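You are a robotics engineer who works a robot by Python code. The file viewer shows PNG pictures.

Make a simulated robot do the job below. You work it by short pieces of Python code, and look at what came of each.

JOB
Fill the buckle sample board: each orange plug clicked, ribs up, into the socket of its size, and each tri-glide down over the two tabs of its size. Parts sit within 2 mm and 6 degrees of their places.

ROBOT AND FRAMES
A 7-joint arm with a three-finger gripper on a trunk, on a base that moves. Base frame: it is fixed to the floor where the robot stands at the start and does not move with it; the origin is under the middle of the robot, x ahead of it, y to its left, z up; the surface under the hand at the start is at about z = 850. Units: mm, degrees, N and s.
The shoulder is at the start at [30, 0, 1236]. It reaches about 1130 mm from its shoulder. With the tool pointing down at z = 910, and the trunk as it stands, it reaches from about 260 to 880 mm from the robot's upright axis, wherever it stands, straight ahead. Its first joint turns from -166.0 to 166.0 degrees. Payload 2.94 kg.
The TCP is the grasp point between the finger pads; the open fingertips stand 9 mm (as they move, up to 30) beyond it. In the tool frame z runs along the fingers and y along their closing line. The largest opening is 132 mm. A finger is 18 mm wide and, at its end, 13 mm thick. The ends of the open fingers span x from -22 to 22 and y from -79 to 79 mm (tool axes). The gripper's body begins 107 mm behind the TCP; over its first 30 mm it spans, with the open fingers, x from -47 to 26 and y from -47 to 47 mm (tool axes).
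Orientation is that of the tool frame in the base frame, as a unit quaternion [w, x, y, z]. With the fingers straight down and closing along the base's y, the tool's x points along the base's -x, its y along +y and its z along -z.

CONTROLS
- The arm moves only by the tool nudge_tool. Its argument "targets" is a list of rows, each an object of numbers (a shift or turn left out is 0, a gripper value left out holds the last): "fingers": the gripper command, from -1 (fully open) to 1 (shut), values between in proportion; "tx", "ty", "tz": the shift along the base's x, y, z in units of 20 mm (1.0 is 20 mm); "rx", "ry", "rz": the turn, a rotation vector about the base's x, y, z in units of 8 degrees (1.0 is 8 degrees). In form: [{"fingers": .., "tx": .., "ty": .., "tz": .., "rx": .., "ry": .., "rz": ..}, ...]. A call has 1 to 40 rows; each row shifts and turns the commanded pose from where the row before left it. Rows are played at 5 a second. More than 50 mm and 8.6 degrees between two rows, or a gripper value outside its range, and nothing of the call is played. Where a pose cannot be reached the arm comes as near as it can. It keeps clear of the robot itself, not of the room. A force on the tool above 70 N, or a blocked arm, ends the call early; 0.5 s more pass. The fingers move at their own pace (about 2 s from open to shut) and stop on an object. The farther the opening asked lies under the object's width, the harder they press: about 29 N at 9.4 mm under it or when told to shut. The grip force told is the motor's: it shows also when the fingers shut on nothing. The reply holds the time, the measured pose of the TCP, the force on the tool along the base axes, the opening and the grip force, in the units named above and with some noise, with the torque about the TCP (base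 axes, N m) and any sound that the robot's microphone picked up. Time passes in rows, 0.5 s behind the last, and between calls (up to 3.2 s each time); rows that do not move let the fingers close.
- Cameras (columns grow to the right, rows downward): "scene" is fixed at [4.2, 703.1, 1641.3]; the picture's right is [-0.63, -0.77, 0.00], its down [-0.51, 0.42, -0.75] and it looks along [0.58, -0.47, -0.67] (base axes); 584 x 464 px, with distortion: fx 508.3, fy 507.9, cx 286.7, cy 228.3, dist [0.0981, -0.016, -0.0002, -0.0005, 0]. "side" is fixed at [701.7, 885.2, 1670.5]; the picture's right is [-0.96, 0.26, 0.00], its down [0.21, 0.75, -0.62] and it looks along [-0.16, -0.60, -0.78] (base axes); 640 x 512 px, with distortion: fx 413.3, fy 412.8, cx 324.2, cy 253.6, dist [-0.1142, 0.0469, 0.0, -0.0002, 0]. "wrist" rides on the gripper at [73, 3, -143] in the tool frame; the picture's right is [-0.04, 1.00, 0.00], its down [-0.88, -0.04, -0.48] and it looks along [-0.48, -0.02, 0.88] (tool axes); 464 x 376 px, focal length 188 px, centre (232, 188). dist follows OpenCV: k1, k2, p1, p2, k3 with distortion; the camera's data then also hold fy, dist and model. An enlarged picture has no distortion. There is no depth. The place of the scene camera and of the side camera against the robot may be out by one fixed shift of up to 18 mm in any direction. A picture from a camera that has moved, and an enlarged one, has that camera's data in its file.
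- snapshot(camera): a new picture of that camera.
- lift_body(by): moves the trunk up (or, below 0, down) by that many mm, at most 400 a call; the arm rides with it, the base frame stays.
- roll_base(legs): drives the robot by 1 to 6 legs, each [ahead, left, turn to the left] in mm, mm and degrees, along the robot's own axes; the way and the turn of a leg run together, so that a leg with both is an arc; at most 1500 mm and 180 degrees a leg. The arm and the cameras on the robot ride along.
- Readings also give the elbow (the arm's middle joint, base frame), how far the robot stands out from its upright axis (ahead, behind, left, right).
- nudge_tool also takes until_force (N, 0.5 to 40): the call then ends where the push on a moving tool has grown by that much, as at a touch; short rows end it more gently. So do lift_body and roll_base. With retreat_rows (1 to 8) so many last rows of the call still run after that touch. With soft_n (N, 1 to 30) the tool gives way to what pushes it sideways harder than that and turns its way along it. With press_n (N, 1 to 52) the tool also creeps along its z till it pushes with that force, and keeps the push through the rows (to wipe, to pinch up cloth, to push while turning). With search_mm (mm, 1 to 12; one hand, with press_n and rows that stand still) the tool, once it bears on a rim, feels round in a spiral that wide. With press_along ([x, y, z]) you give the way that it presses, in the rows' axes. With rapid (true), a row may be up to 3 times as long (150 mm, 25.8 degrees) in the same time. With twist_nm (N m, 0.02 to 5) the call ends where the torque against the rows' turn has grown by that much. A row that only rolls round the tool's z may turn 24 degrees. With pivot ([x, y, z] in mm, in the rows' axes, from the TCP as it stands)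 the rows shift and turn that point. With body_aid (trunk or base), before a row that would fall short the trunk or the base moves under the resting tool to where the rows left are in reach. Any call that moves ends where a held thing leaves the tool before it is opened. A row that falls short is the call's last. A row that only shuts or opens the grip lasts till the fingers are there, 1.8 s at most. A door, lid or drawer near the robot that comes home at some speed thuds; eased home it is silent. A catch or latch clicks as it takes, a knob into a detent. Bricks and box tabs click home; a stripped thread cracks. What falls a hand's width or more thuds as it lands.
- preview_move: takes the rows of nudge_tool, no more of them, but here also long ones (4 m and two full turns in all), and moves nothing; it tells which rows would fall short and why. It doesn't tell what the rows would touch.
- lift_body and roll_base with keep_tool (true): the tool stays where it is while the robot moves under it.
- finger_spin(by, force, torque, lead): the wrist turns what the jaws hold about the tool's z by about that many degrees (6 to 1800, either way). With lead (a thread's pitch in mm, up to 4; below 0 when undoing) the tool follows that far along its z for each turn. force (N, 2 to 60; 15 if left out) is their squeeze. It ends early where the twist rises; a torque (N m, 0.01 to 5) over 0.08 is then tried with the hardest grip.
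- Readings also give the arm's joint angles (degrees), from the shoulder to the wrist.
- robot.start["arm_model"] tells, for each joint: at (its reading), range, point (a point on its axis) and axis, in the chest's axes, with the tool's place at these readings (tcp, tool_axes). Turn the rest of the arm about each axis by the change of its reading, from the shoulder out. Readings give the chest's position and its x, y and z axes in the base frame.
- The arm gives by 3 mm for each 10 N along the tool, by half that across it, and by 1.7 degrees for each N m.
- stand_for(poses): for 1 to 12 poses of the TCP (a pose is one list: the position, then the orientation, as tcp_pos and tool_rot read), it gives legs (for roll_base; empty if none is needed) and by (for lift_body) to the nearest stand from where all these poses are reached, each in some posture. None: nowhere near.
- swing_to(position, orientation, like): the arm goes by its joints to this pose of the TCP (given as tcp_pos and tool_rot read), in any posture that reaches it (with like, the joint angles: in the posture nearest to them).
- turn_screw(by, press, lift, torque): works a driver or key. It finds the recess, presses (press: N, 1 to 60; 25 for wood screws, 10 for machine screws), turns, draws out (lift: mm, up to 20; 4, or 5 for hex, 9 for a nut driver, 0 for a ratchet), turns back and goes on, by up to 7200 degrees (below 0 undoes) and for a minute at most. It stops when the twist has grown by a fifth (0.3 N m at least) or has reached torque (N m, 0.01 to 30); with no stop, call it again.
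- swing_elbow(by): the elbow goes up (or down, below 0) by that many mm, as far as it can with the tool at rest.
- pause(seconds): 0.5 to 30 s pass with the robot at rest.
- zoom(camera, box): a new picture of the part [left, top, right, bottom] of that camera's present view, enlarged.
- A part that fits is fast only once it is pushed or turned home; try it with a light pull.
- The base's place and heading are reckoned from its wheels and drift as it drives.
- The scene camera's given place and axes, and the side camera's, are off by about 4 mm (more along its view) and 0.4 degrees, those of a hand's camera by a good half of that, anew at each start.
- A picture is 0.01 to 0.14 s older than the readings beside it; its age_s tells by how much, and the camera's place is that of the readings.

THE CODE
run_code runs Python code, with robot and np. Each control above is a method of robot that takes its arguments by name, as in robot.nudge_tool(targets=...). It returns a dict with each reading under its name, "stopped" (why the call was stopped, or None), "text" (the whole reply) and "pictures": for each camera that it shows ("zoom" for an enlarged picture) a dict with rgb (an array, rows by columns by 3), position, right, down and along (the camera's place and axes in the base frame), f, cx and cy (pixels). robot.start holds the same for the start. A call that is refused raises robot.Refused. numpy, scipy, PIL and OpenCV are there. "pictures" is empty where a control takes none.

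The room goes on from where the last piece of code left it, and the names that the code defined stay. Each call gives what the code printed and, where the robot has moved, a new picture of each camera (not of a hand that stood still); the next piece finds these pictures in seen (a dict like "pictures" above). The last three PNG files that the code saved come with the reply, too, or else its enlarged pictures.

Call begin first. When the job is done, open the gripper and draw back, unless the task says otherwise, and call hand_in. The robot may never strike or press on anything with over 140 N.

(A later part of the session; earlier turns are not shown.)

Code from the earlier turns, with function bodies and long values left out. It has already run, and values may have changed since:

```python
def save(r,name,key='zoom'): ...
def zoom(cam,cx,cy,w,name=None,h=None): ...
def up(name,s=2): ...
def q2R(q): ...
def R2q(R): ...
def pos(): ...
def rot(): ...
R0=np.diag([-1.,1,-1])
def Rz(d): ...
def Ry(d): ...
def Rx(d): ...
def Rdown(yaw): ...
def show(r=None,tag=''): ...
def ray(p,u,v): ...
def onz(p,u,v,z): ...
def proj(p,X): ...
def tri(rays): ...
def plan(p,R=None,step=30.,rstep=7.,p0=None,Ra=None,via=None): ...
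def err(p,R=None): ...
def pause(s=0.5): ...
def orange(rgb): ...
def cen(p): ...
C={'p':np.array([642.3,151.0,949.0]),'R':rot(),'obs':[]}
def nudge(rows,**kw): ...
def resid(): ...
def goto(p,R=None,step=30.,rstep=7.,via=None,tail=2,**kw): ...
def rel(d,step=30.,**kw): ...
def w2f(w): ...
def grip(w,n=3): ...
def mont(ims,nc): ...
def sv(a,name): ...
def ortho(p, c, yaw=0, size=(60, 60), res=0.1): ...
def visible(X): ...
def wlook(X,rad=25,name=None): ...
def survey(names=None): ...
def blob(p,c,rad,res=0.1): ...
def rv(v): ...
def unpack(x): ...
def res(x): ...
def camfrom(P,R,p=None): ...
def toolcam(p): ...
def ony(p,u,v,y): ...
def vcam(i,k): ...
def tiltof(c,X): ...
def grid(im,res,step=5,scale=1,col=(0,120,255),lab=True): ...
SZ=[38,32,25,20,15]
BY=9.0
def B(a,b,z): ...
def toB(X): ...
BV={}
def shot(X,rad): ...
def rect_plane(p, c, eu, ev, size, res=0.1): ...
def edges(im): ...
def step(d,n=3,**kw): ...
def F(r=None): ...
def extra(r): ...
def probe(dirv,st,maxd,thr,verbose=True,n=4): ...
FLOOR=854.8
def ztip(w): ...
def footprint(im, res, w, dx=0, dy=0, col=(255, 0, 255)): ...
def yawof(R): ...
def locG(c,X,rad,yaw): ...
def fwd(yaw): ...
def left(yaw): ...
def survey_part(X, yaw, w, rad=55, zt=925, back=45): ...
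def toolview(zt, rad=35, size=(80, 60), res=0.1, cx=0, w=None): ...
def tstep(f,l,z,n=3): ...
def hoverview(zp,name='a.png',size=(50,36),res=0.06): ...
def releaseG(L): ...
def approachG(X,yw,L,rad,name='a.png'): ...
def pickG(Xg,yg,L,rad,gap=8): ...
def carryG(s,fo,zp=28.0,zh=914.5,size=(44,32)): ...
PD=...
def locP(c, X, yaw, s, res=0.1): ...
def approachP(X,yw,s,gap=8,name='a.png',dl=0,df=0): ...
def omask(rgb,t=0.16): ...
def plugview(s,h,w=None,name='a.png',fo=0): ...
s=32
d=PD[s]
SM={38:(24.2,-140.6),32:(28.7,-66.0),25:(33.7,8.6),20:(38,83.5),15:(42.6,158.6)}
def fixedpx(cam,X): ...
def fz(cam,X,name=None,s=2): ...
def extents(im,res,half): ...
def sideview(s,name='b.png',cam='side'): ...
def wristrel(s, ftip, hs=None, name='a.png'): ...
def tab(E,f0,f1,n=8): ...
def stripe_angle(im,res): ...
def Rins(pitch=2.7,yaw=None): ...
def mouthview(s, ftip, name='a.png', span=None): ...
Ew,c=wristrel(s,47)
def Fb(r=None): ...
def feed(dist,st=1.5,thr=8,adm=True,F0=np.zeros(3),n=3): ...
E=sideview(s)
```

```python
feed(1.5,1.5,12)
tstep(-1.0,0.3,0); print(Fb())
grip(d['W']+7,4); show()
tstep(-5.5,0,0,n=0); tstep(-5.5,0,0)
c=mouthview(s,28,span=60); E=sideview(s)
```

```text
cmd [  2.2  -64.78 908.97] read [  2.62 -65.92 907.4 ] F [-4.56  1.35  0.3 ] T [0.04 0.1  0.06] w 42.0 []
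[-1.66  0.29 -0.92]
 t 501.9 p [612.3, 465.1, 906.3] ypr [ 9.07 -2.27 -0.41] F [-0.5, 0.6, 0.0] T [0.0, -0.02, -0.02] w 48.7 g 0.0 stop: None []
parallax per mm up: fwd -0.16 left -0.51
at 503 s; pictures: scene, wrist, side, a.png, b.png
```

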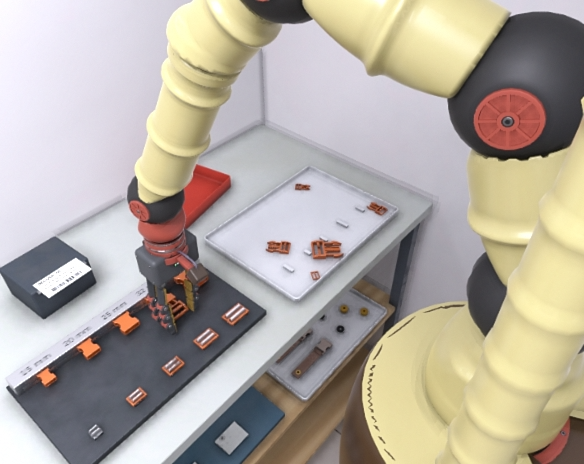

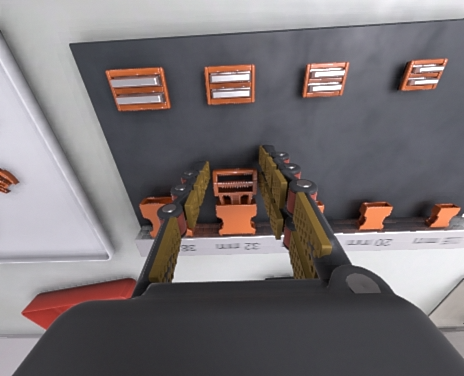

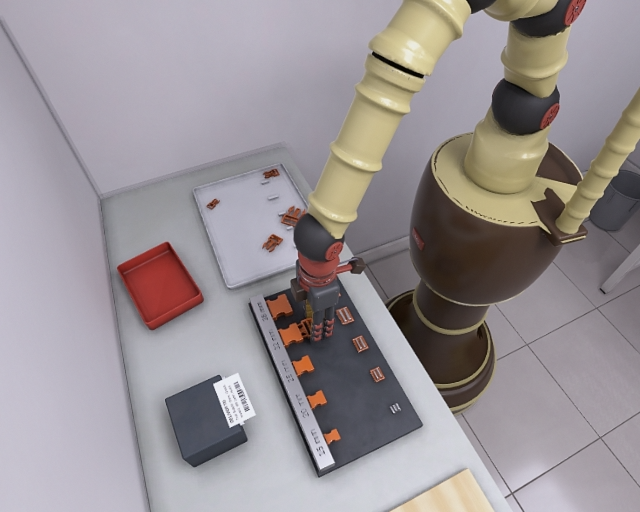

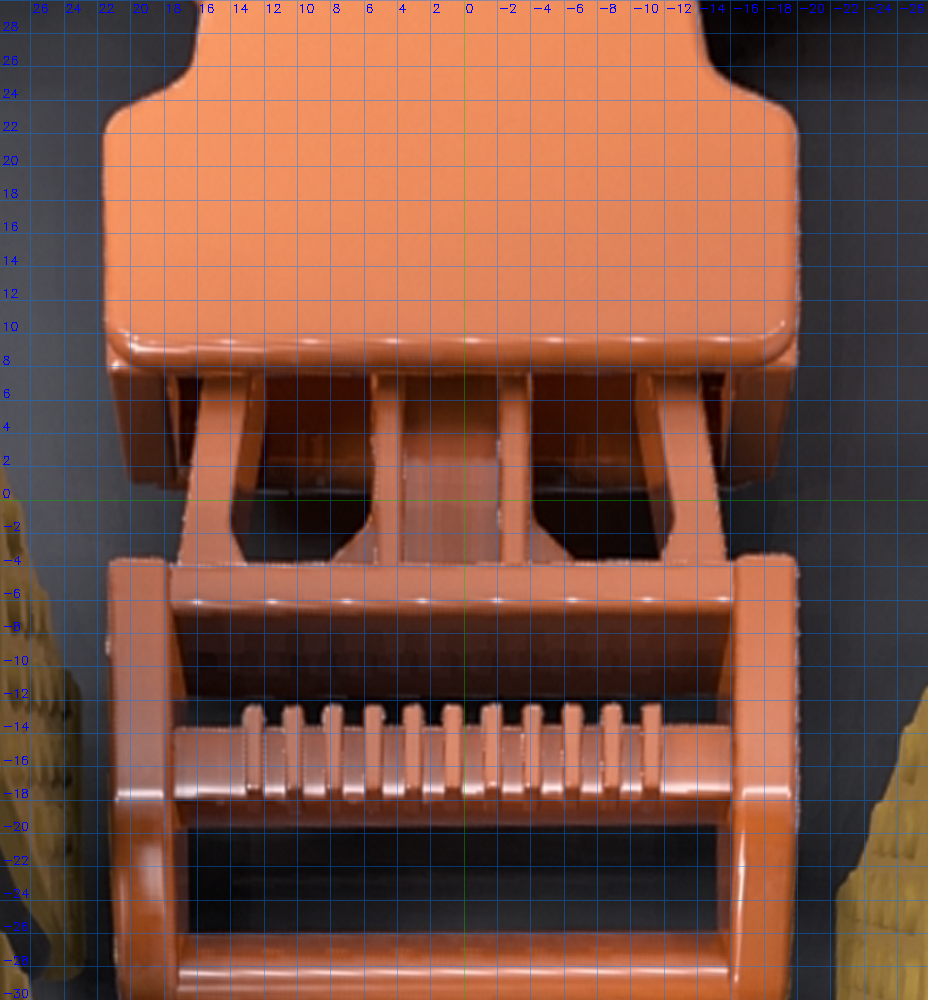

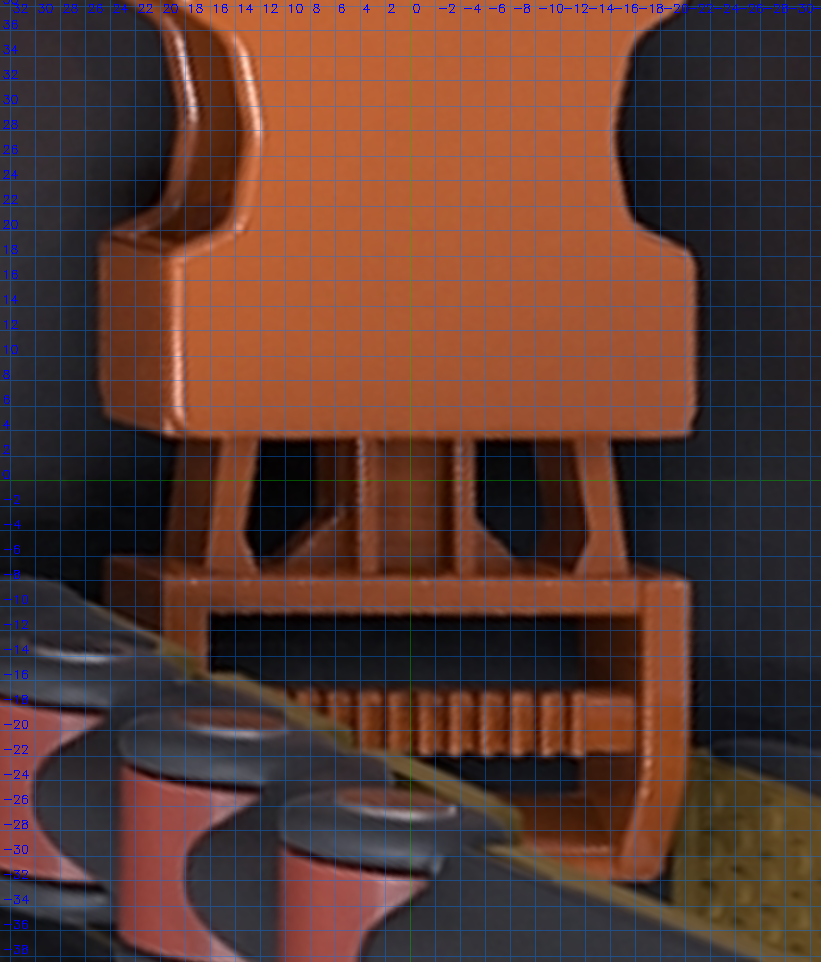

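```python
tstep(0,0.4,0)
grip(d['W']+1.5,3); grip(d['W']-5,5); show(); print(Fb())
ok=feed(15,1.0,11)
c=mouthview(s,28,span=60); E=sideview(s)
```

```text
t 507.7 p [601.3, 464.9, 907.4] ypr [ 8.84 -2.6  -0.55] F [-0.8, 0.0, 0.4] T [-0.01, 0.02, 0.05] w 42.1 g 14.1 stop: None []
[0.08 0.51 0.46]
  cmd [ -8.81 -64.14 908.97] read [ -8.49 -64.47 907.5 ] F [-3.05  0.61  0.44] T [-0.    0.04  0.02] w 42.1 []
  cmd [ -7.81 -64.14 908.97] read [ -7.65 -66.22 906.5 ] F [-3.34  0.46  0.52] T [0.05 0.06 0.01] w 42.1 []
  cmd [ -6.81 -64.14 908.97] read [ -8.25 -66.12 906.8 ] F [-5.24 -0.21  0.81] T [ 0.01  0.05 -0.04] w 42.1 []
  cmd [ -5.81 -64.14 909.09] read [ -5.3  -64.16 907.7 ] F [-4.11 -0.8  -0.09] T [-0.03  0.09 -0.02] w 42.1 []
  cmd [ -4.81 -64.14 909.09] read [ -4.98 -65.93 907.6 ] F [-4.51 -0.6   0.48] T [-0.01  0.09 -0.06] w 42.1 []
  cmd [ -3.81 -64.14 909.09] read [ -5.19 -66.   907.5 ] F [-4.79 -2.06  0.89] T [-0.    0.06 -0.03] w 42.1 []
  cmd [ -2.81 -64.31 909.23] read [ -3.5  -64.95 906.3 ] F [-4.5  -1.45  1.52] T [-0.02  0.05 -0.05] w 42.1 []
  cmd [ -1.81 -64.42 909.46] read [ -2.38 -65.53 906.3 ] F [-3.69 -0.12  0.46] T [0.02 0.12 0.  ] w 42.1 []
  cmd [ -0.81 -64.42 909.46] read [ -0.98 -65.65 907.  ] F [-4.21 -0.33 -0.04] T [0.02 0.12 0.01] w 42.1 []
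  cmd [  0.19 -64.42 909.46] read [ -0.2  -64.56 907.2 ] F [-4.88  0.37  0.24] T [-0.02  0.09  0.  ] w 42.1 []
  cmd [  1.19 -64.42 909.46] read [  0.43 -65.68 906.9 ] F [-5.11  0.21  0.99] T [0.03 0.11 0.07] w 42.1 []
  cmd [  2.19 -64.42 909.6 ] read [  3.39 -65.54 907.7 ] F [-2.52 -0.99  0.2 ] T [-0.1   0.08 -0.02] w 42.1 ['heard: snap']
  cmd [  3.19 -64.5  909.6 ] read [  3.29 -65.52 907.7 ] F [-2.68 -2.74  0.54] T [-0.09  0.07  0.07] w 42.1 []
  cmd [  4.19 -64.72 909.6 ] read [  3.39 -65.54 907.7 ] F [-5.42 -1.68  1.13] T [-0.13  0.09  0.05] w 42.1 []
  cmd [  5.19 -64.86 909.77] read [  3.57 -65.67 907.7 ] F [-7.97 -0.3   1.67] T [-0.02  0.2   0.08] w 42.1 []
parallax per mm up: fwd -0.16 left -0.51
at 521 s; pictures: scene, wrist, side, a.png, b.png
```

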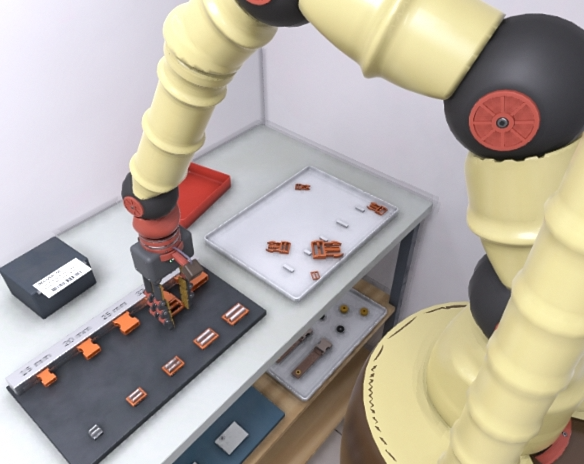

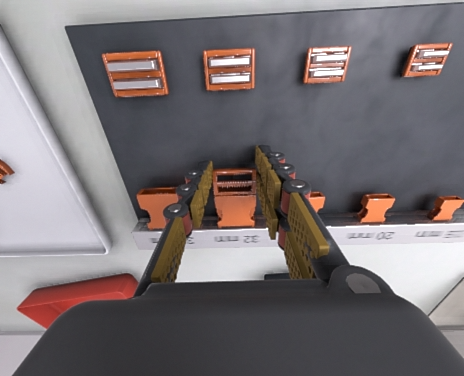

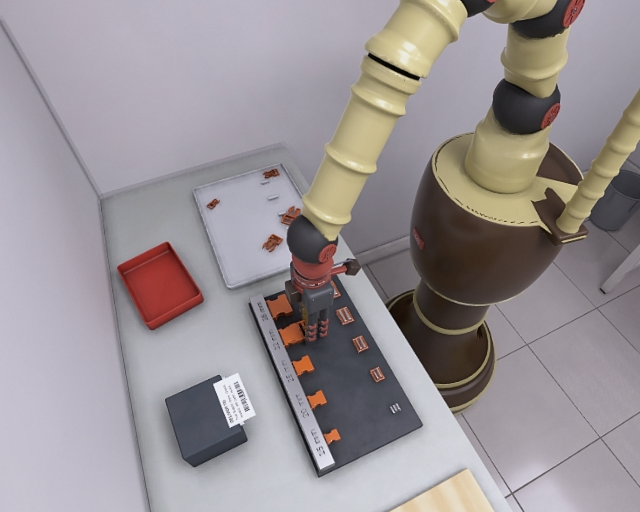

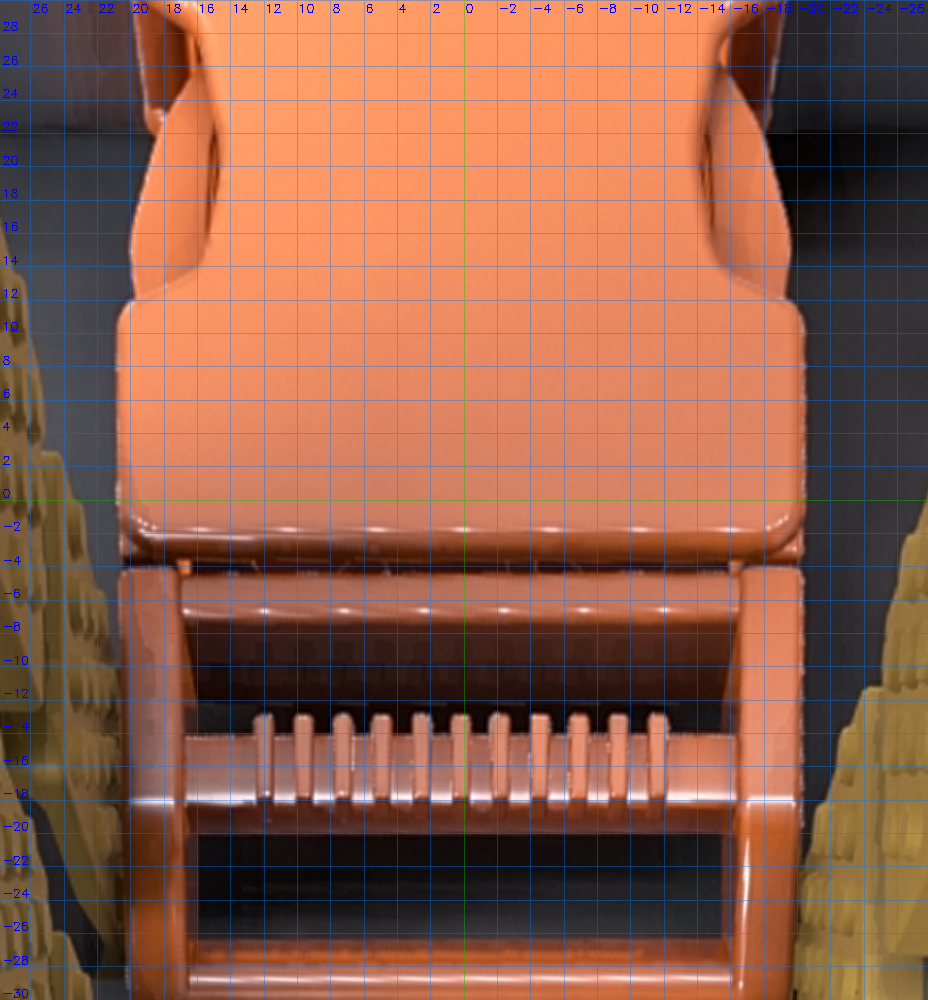

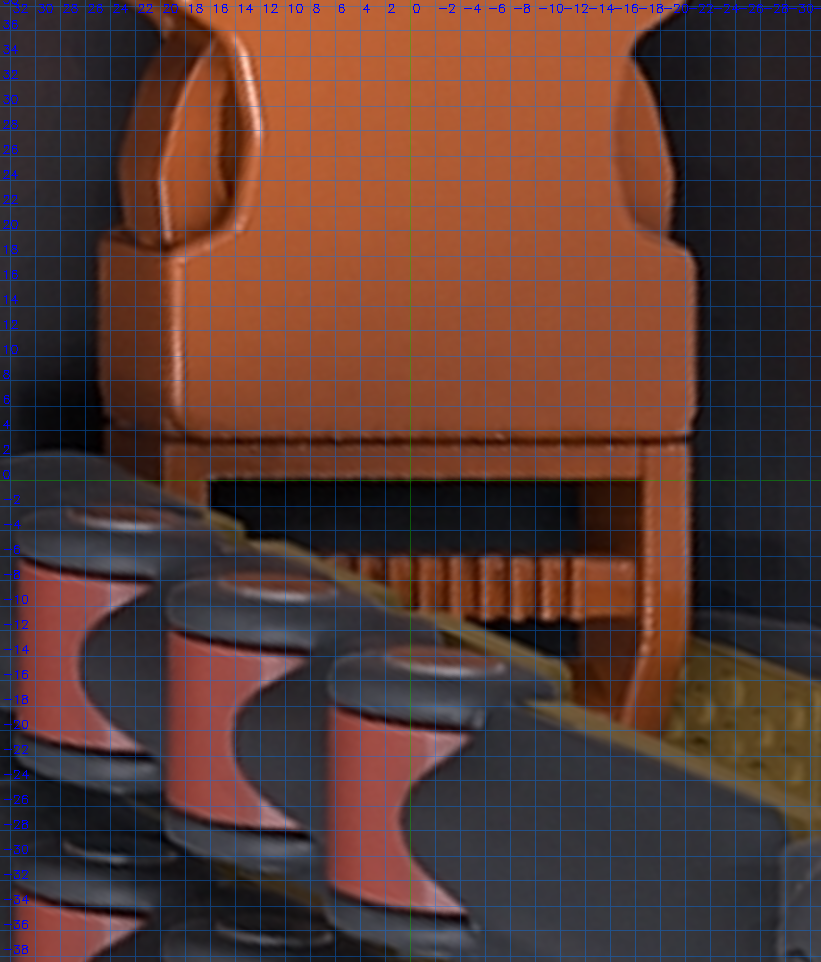

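```python
def pulltest(lim=6,maxd=9):
    a0=toB(C['p'])[0]
    for i in range(int(maxd)):
        r=step(-fwd(BY)*1.0,3); f=Fb(r); print('  pull cmd',toB(C['p']),'read',toB(pos()),'F',f,extra(r))
        if f[0]>lim: break
    # relax
    for i in range(6):
        f=Fb()
        if f[0]<1.2: break
        step(fwd(BY)*1.0,3)
    print('  relaxed',Fb())
def releaseP(s):
    grip(PD[s]['W']+9,4); rel([0,0,25],step=5); rel([0,0,35])
pulltest()
releaseP(32)
Xp,yp=approachP([637.5,179.5],41.5,25)
fz('scene',B(25,-66,884),'b.png')
```

```text
pull cmd [  4.19 -64.86 909.77] read [  3.47 -65.65 907.7 ] F [-6.59  0.75  1.26] []
  pull cmd [  3.19 -64.86 909.77] read [  3.47 -65.65 907.6 ] F [-4.67  0.52  0.5 ] []
  pull cmd [  2.19 -64.86 909.77] read [  3.46 -65.75 907.6 ] F [-2.26  2.14 -2.06] []
  pull cmd [  1.19 -64.86 909.77] read [  3.36 -65.73 907.6 ] F [-1.41  0.11 -0.18] []
  pull cmd [  0.19 -64.86 909.77] read [  3.26 -65.72 907.6 ] F [ 1.33 -0.7  -3.67] []
  pull cmd [ -0.81 -64.86 909.77] read [  3.16 -65.7  907.6 ] F [ 3.69 -0.32 -4.14] []
  pull cmd [ -1.81 -64.86 909.77] read [  3.16 -65.7  907.6 ] F [ 5.05 -1.19 -4.66] []
  pull cmd [ -2.81 -64.86 909.77] read [  2.95 -65.77 907.6 ] F [7.58 1.31 0.29] []
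  relaxed [ 0.33 -0.03 -0.56]
[635.62 182.85 860.1 ] 41.723164439201355 [52.53 33.46  0.04] False (array([ 2.02, -1.77, -2.5 ]), array([-0.43, -0.16, -0.17]))
at 545 s; pictures: scene, wrist, side, a.png, b.png
```

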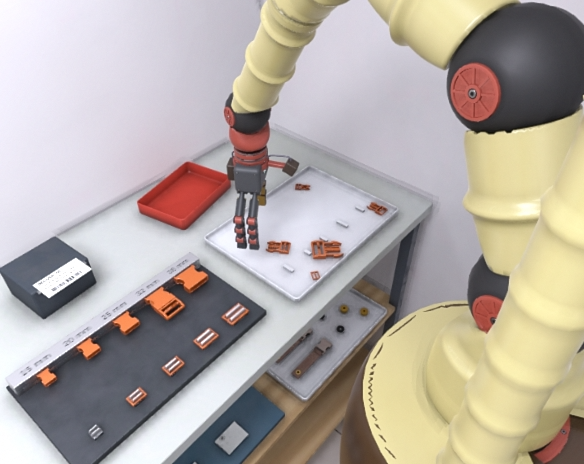

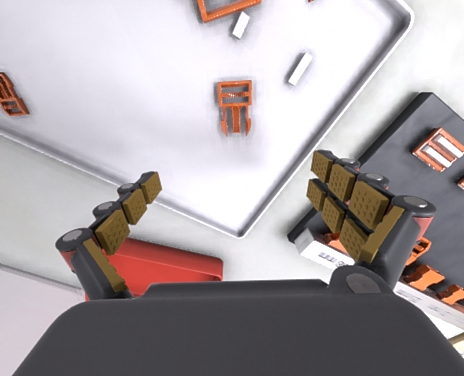

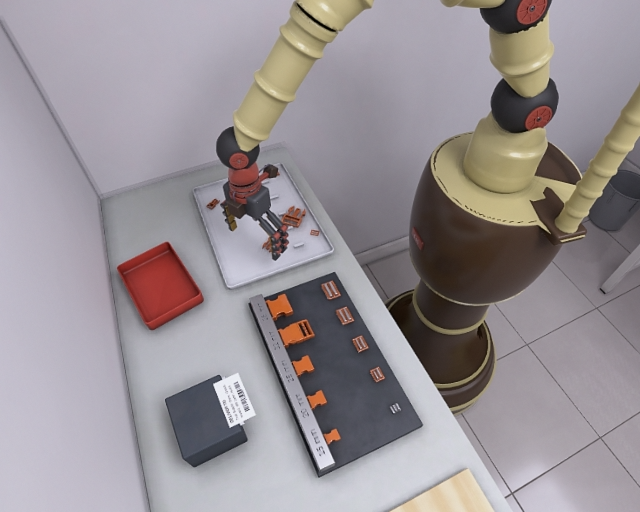

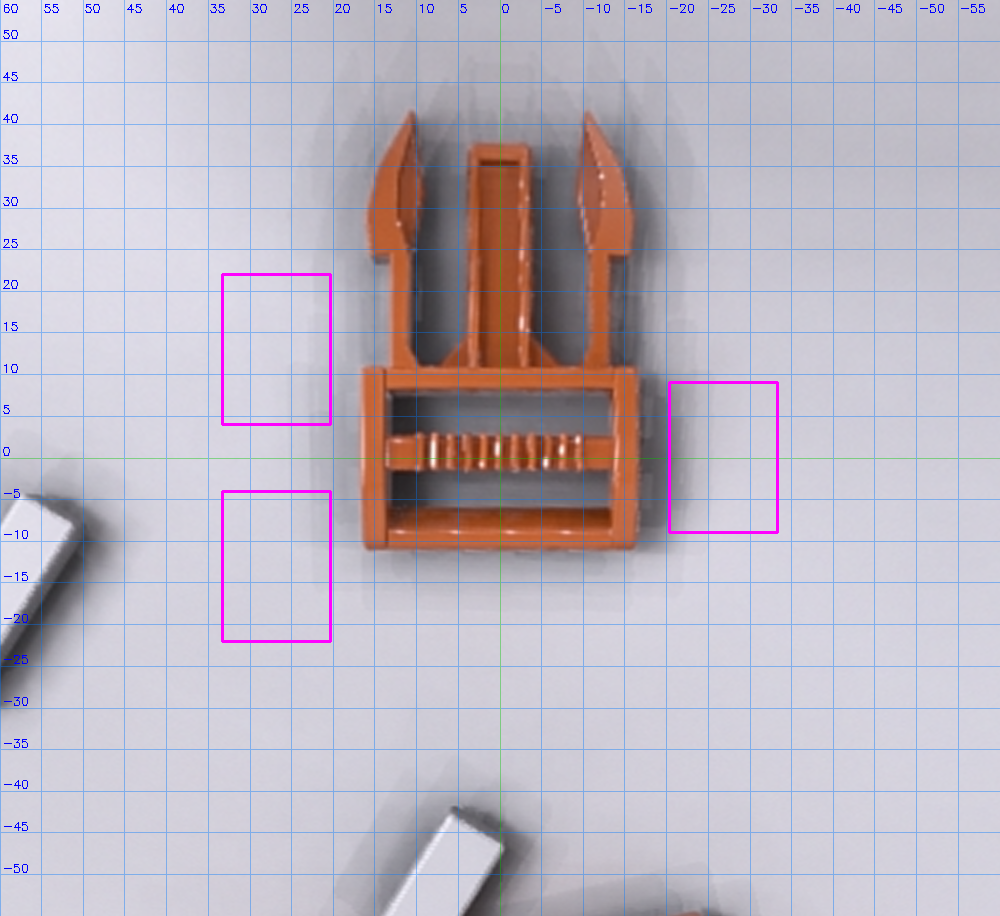

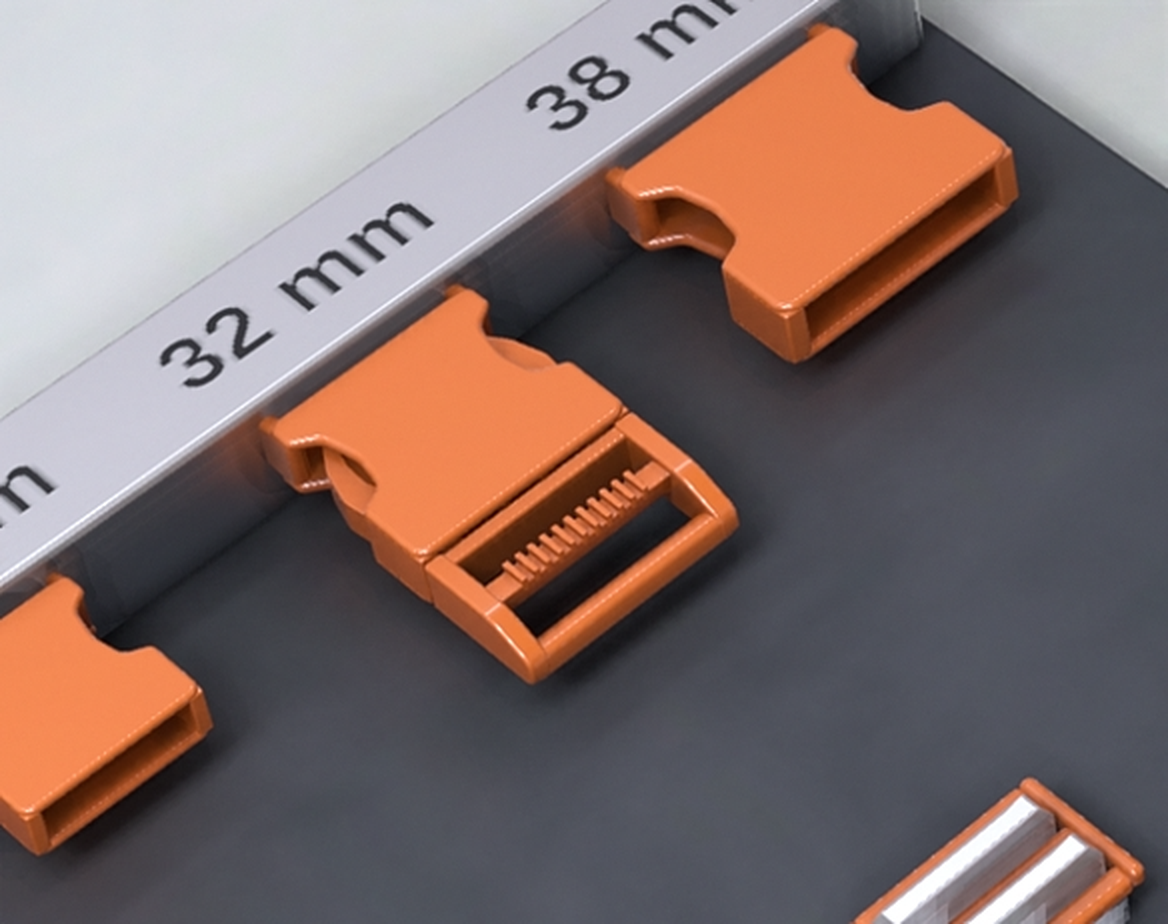

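```python
def lowerP(s,Xp,yp,fo,gap=8,ztop=None,lo=0):
    d=PD[s]; w=d['W']+gap; zt=ztip(w); hc=FLOOR+d['H']/2
    P=np.r_[Xp[:2],0]-fwd(yp)*fo-left(yp)*lo
    goto(P+[0,0,925],Rdown(yp)); grip(w,3)
    goto(P+[0,0,FLOOR+zt+d['H']+6],Rdown(yp),step=8); pause(0.6)
    for it in range(2):
        o,y,e,c=plugview(s,C['p'][2]-hc,w,fo=fo); print('offset',o,y,e)
        if abs(e[1]-d['W'])>2.5 or abs(o[0]-fo)>5 or abs(o[1]-lo)>4: print('unexpected; stop'); return False
        tstep(0.8*(o[0]-fo),0.8*(o[1]-lo),-2.0)
    zend=FLOOR+zt+3.0 if ztop is None else ztop
    n=max(1,int(np.ceil((C['p'][2]-zend)/2.0))); dz=C['p'][2]-zend
    lg=probe([0,0,-1],dz/n,dz,1.2,verbose=False,n=3)
    if C['p'][2]>zend+0.1: print('touched early',lg[-1]); return False
    if ztop is None: lg=probe([0,0,-1],0.7,4.2,1.0,n=3)
    o,y,e,c=plugview(s,C['p'][2]-hc,w,fo=fo); print('offset',o,y,e,C['p'])
    return True
def closeP(s,sq=8):
    d=PD[s]
    grip(d['W']+1.5,3); show()
    grip(d['W']-sq,5); show()
    rel([0,0,20],step=3); show()
    o,y,e,c=plugview(s,ztip(d['W'])-d['H']/2); return c
s=25; d=PD[s]
if lowerP(s,Xp,yp,3.0): closeP(s)
```

```text
offset [  1.1   -1.45 -41.08] 1.4857509540888714e-05 [53.6  33.2   0.05]
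offset [  2.55   0.1  -39.08] -0.00013571630006481428 [53.9  33.2   0.05]
  cmd [632.69 178.79 886.88] read [633.6 178.6 884.9] F [ 0.2  -0.15  0.  ] []
  cmd [632.69 178.79 886.18] read [634.1 177.4 884.1] F [0.   0.24 0.27] []
  cmd [632.69 178.79 885.48] read [633.9 178.  884.5] F [-0.08  0.17 -0.03] []
  cmd [632.69 178.79 884.78] read [634.3 177.9 884.1] F [-0.33  0.    1.2 ] []
offset [  2.35   0.15 -24.68] -0.0002907705493271351 [53.7  33.3   0.05] [632.69 178.79 884.78]
 t 562.9 p [633.9, 178.0, 884.0] ypr [41.47  0.11  0.04] F [-1.0, 0.0, 1.8] T [0.06, 0.03, 0.02] w 33.6 g 0.1 stop: None []
 t 564.9 p [634.1, 177.6, 884.1] ypr [41.33  0.01 -0.36] F [-0.9, 0.8, 1.8] T [0.06, 0.05, 0.01] w 32.6 g 21.8 stop: None []
 t 566.8 p [634.2, 176.8, 903.0] ypr [41.33  0.05 -0.47] F [-0.2, 0.4, 0.1] T [-0.03, 0.03, 0.0] w 32.6 g 22.0 stop: None []
at 567 s; pictures: scene, wrist, side, a.png
```

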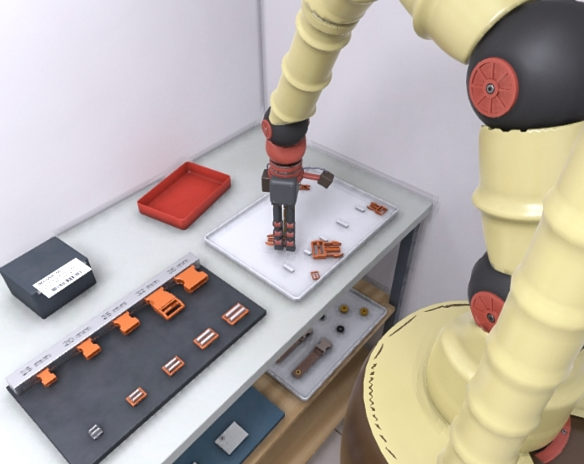

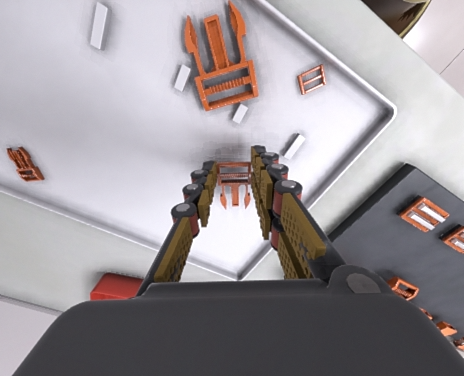

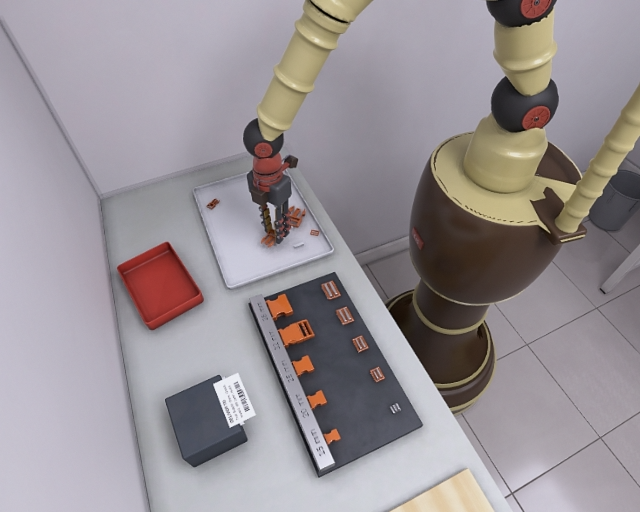

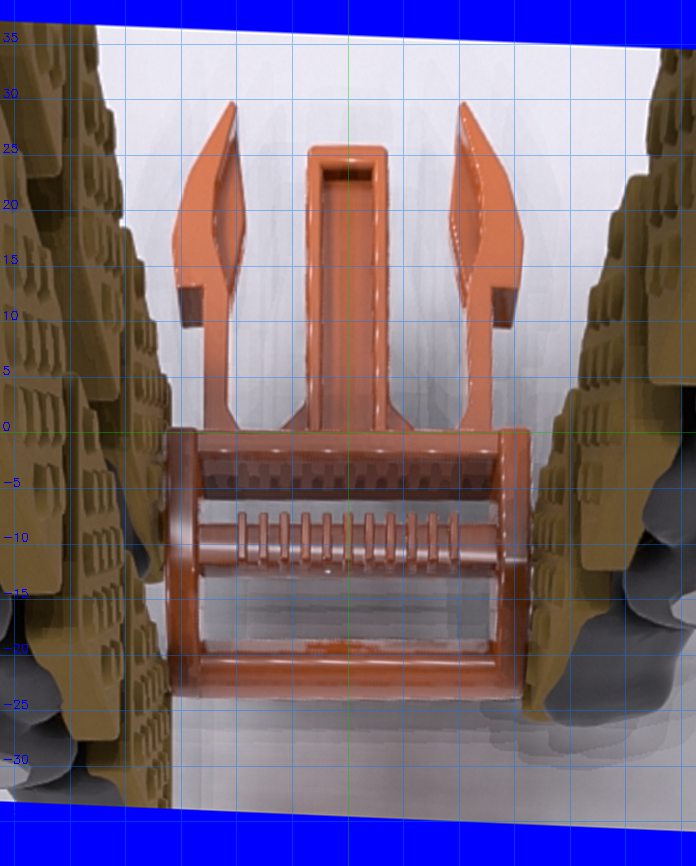

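```python
for k in SZ:
    im,_=ortho(BV['S',k,0],B(SM[k][0],SM[k][1],886+PD[k]['H']/2-1.7),BY,(PD[k]['W']+10,30),0.05); E=extents(im,0.05,PD[k]['W']/2+4)
    ok=~np.isnan(E[:,1]); e=E[np.argmin(np.abs(E[:,0]-5))]
    print(k,'mouth a',SM[k][0]+E[ok,0].min(),'b',SM[k][1]+(e[1]+e[2])/2,'width',e[1]-e[2])
rel([0,0,50])
ftip=43.3+1.15
goto(B(SM[s][0]-ftip-10,SM[s][1]+1.3,960),Rins())
goto(B(SM[s][0]-ftip-10,SM[s][1]+1.3,909.65),Rins(),step=10)
tstep(3,0,0); show(); print(resid())
Ew,c=wristrel(s,ftip); tab(Ew,15,-18,12)
E=sideview(s); tab(E,14,-28,15)
```

```text
38 mouth a 23.825 b -140.4 width 49.25
32 mouth a 28.675 b -64.975 width 41.8
25 mouth a 36.275000000000006 b 7.575 width 32.6
20 mouth a 38.975 b 82.45 width 26.25
15 mouth a 42.575 b 158.17499999999998 width 19.9
 t 574.0 p [583.0, 536.4, 906.5] ypr [ 9.42 -2.72 -0.45] F [-0.9, 0.5, -0.2] T [0.03, 0.02, 0.02] w 32.6 g 22.7 stop: None []
(array([ 2.08, -0.62, -3.15]), array([-0.44, -0.1 ,  0.1 ]))
   f 15.0  centre -0.10  width 32.65
   f 12.0  centre -0.07  width 32.70
   f 9.0  centre -0.03  width 32.70
   f 6.0  centre -0.10  width 32.55
   f 3.0  centre 0.00  width 31.55
   f 0.0  centre 0.00  width 30.95
   f -3.0  centre 0.15  width 24.15
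   f -6.0  centre 0.17  width 27.30
   f -9.0  centre 0.28  width 29.40
   f -12.0  centre 0.20  width 30.95
   f -15.0  centre 0.27  width 31.00
   f -18.0  centre 1.68  width 33.20
parallax per mm up: fwd -0.16 left -0.41
   f 14.0  centre 1.26  width 37.56
   f 11.0  centre 1.26  width 37.44
   f 8.0  centre 1.26  width 37.32
   f 5.0  centre 0.36  width 34.92
   f 2.0  centre nan  width nan
   f -1.0  centre 1.71  width 25.98
   f -4.0  centre 1.74  width 29.40
   f -7.0  centre 1.65  width 32.46
   f -10.0  centre 1.62  width 33.96
   f -13.0  centre 1.50  width 34.92
   f -16.0  centre 1.50  width 34.56
   f -19.0  centre 1.50  width 29.16
   f -22.0  centre 1.50  width 29.16
   f -25.0  centre 2.13  width 30.42
   f -28.0  centre 0.60  width 27.48
at 574 s; pictures: scene, wrist, side, a.png, b.png
```

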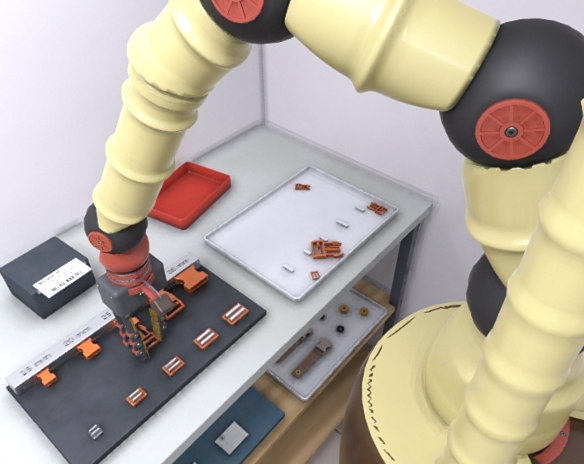

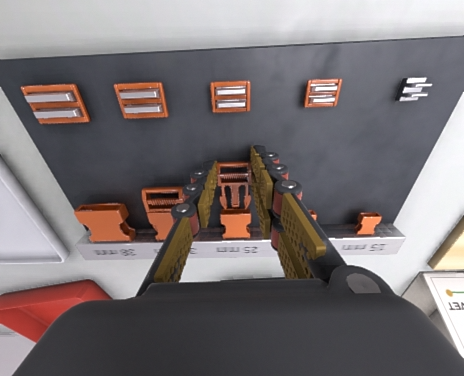

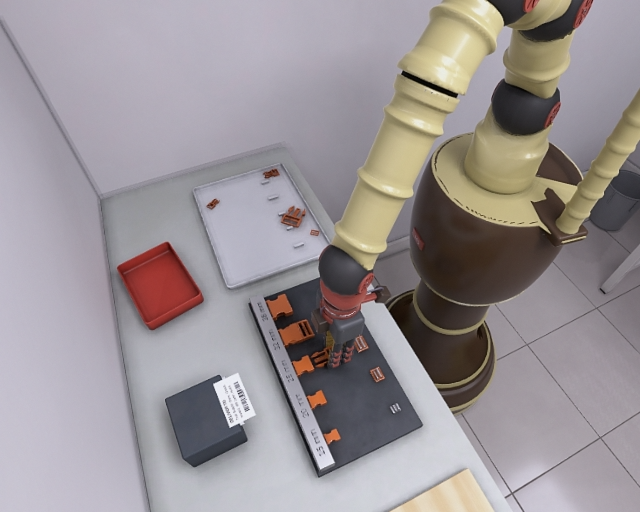

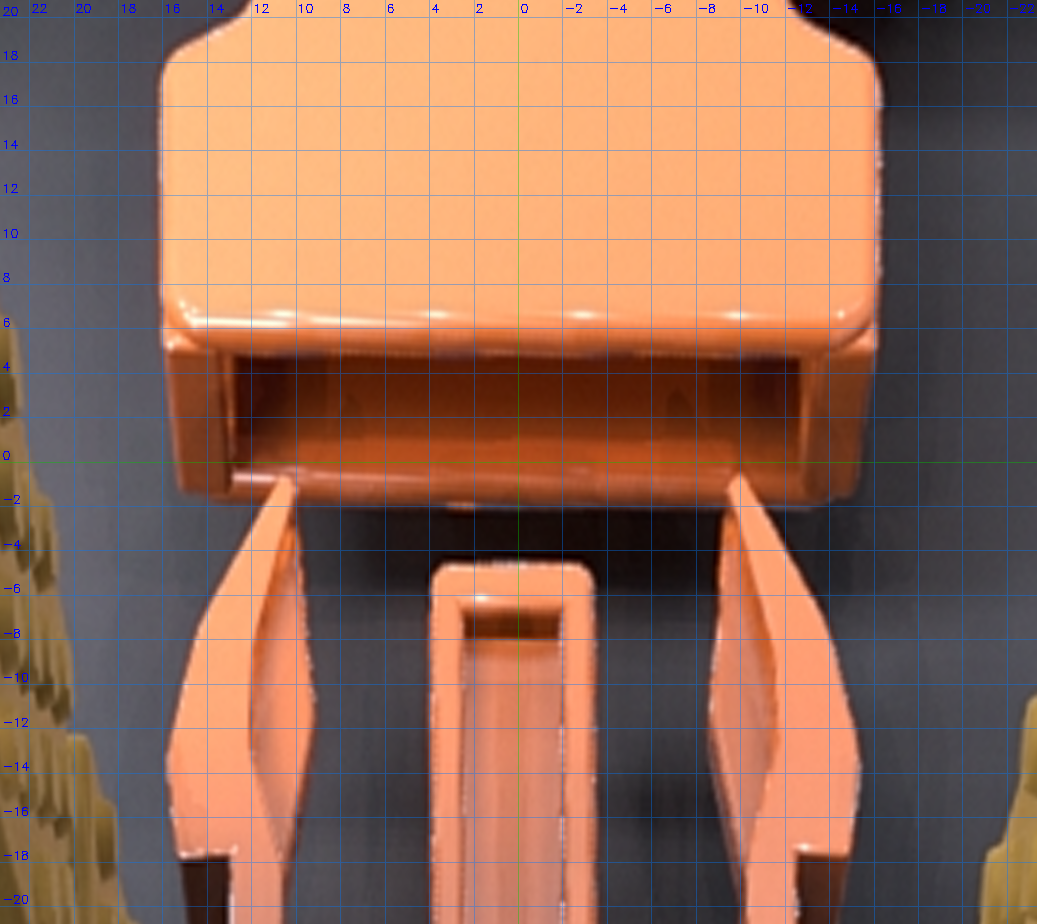

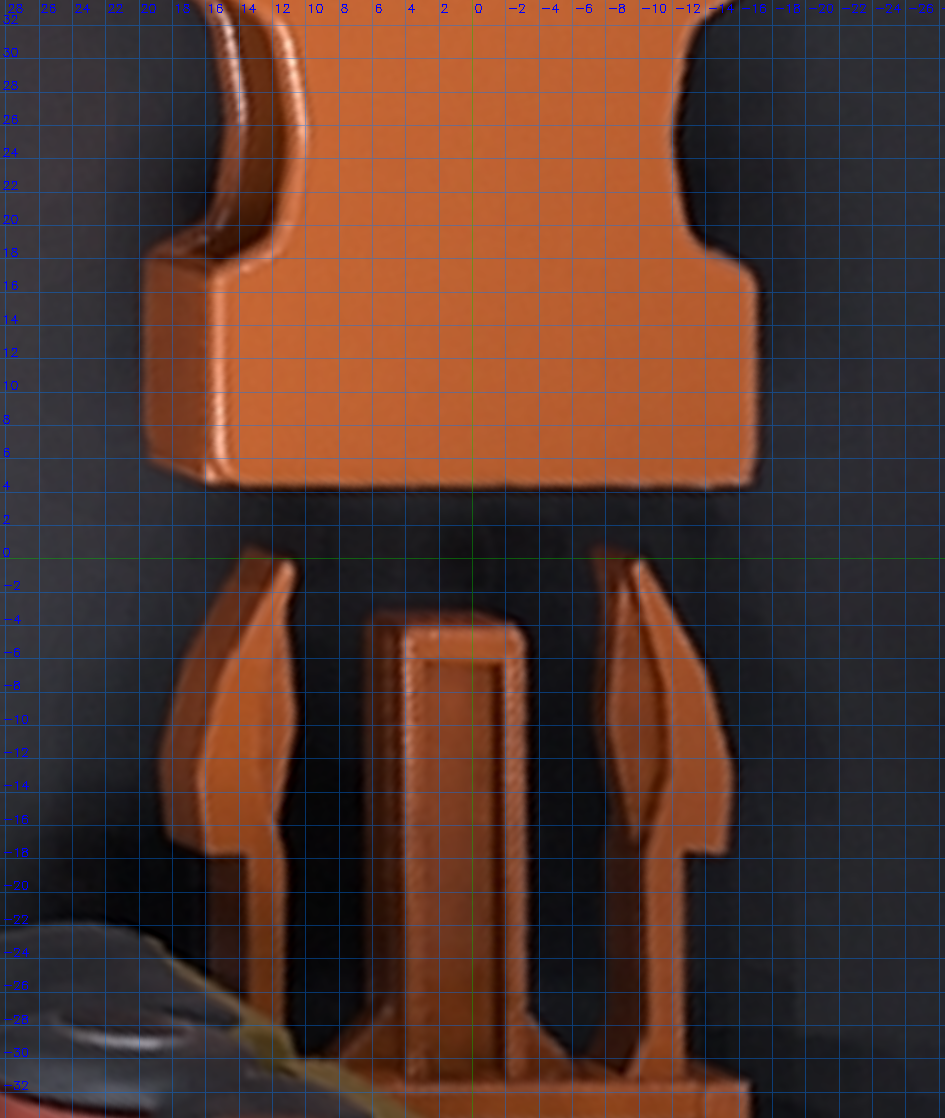

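```python
tstep(0,-0.3,0)
if feed(10.5,1.5,3.5): feed(13.5,1.5,12)
c=mouthview(s,26); E=sideview(s)
```

```text
cmd [-16.25   9.62 909.65] read [-15.56   8.54 907.9 ] F [ 0.28 -0.01 -0.06] T [ 0.01 -0.03 -0.04] w 32.6 []
  cmd [-14.75   9.62 909.65] read [-13.81   8.06 909.  ] F [ 0.03 -0.16 -0.18] T [0.01 0.01 0.  ] w 32.6 []
  cmd [-13.25   9.62 909.65] read [-13.61   8.03 908.1 ] F [-0.09 -0.22  0.  ] T [-0.02 -0.01  0.  ] w 32.6 []
  cmd [-11.75   9.62 909.65] read [-10.73   7.07 908.1 ] F [-0.13 -0.23 -0.78] T [0.   0.02 0.  ] w 32.6 []
  cmd [-10.25   9.62 909.65] read [ -9.75   8.13 909.  ] F [-0.08  0.19 -0.66] T [ 0.02  0.03 -0.01] w 32.6 []
  cmd [ -8.75   9.62 909.65] read [ -8.76   7.97 908.5 ] F [-0.04  0.27 -0.63] T [0.02 0.01 0.01] w 32.6 []
  cmd [ -7.25   9.62 909.65] read [ -6.37   9.01 908.8 ] F [-1.16  1.22 -0.13] T [0.05 0.05 0.06] w 32.6 []
  cmd [ -5.75   9.62 909.65] read [ -5.36   9.66 908.1 ] F [-1.3   0.79 -0.48] T [0.02 0.08 0.01] w 32.6 []
  cmd [ -4.25   9.62 909.65] read [ -4.49   8.1  909.3 ] F [-2.02  0.55 -0.16] T [0.02 0.06 0.  ] w 32.6 []
  cmd [ -2.75   9.62 909.65] read [ -3.16   8.8  907.7 ] F [-2.49  1.91 -0.38] T [0.06 0.07 0.09] w 32.6 []
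  cmd [ -1.25   9.77 909.65] read [ -1.96   8.71 908.5 ] F [-3.87  2.82  0.31] T [0.07 0.12 0.06] w 32.6 []
  cmd [  0.25   9.99 909.65] read [ -0.59   8.4  908.4 ] F [-4.23  2.24  0.57] T [0.08 0.1  0.06] w 32.6 []
  cmd [  1.75  10.17 909.65] read [  2.26   9.16 908.5 ] F [-5.42  1.53  0.14] T [0.03 0.09 0.04] w 32.6 []
  cmd [  3.25  10.3  909.65] read [  2.51   8.82 908.8 ] F [-2.47  2.37  0.12] T [0.09 0.03 0.05] w 32.6 []
  cmd [  4.75  10.48 909.65] read [  4.43   9.42 908.3 ] F [-3.08  1.8  -0.95] T [0.06 0.12 0.01] w 32.6 []
  cmd [  6.25  10.63 909.51] read [  5.96   9.48 907.7 ] F [-3.52  0.79  0.45] T [0.05 0.06 0.04] w 32.6 []
parallax per mm up: fwd -0.16 left -0.41
at 590 s; pictures: scene, wrist, side, a.png, b.png
```

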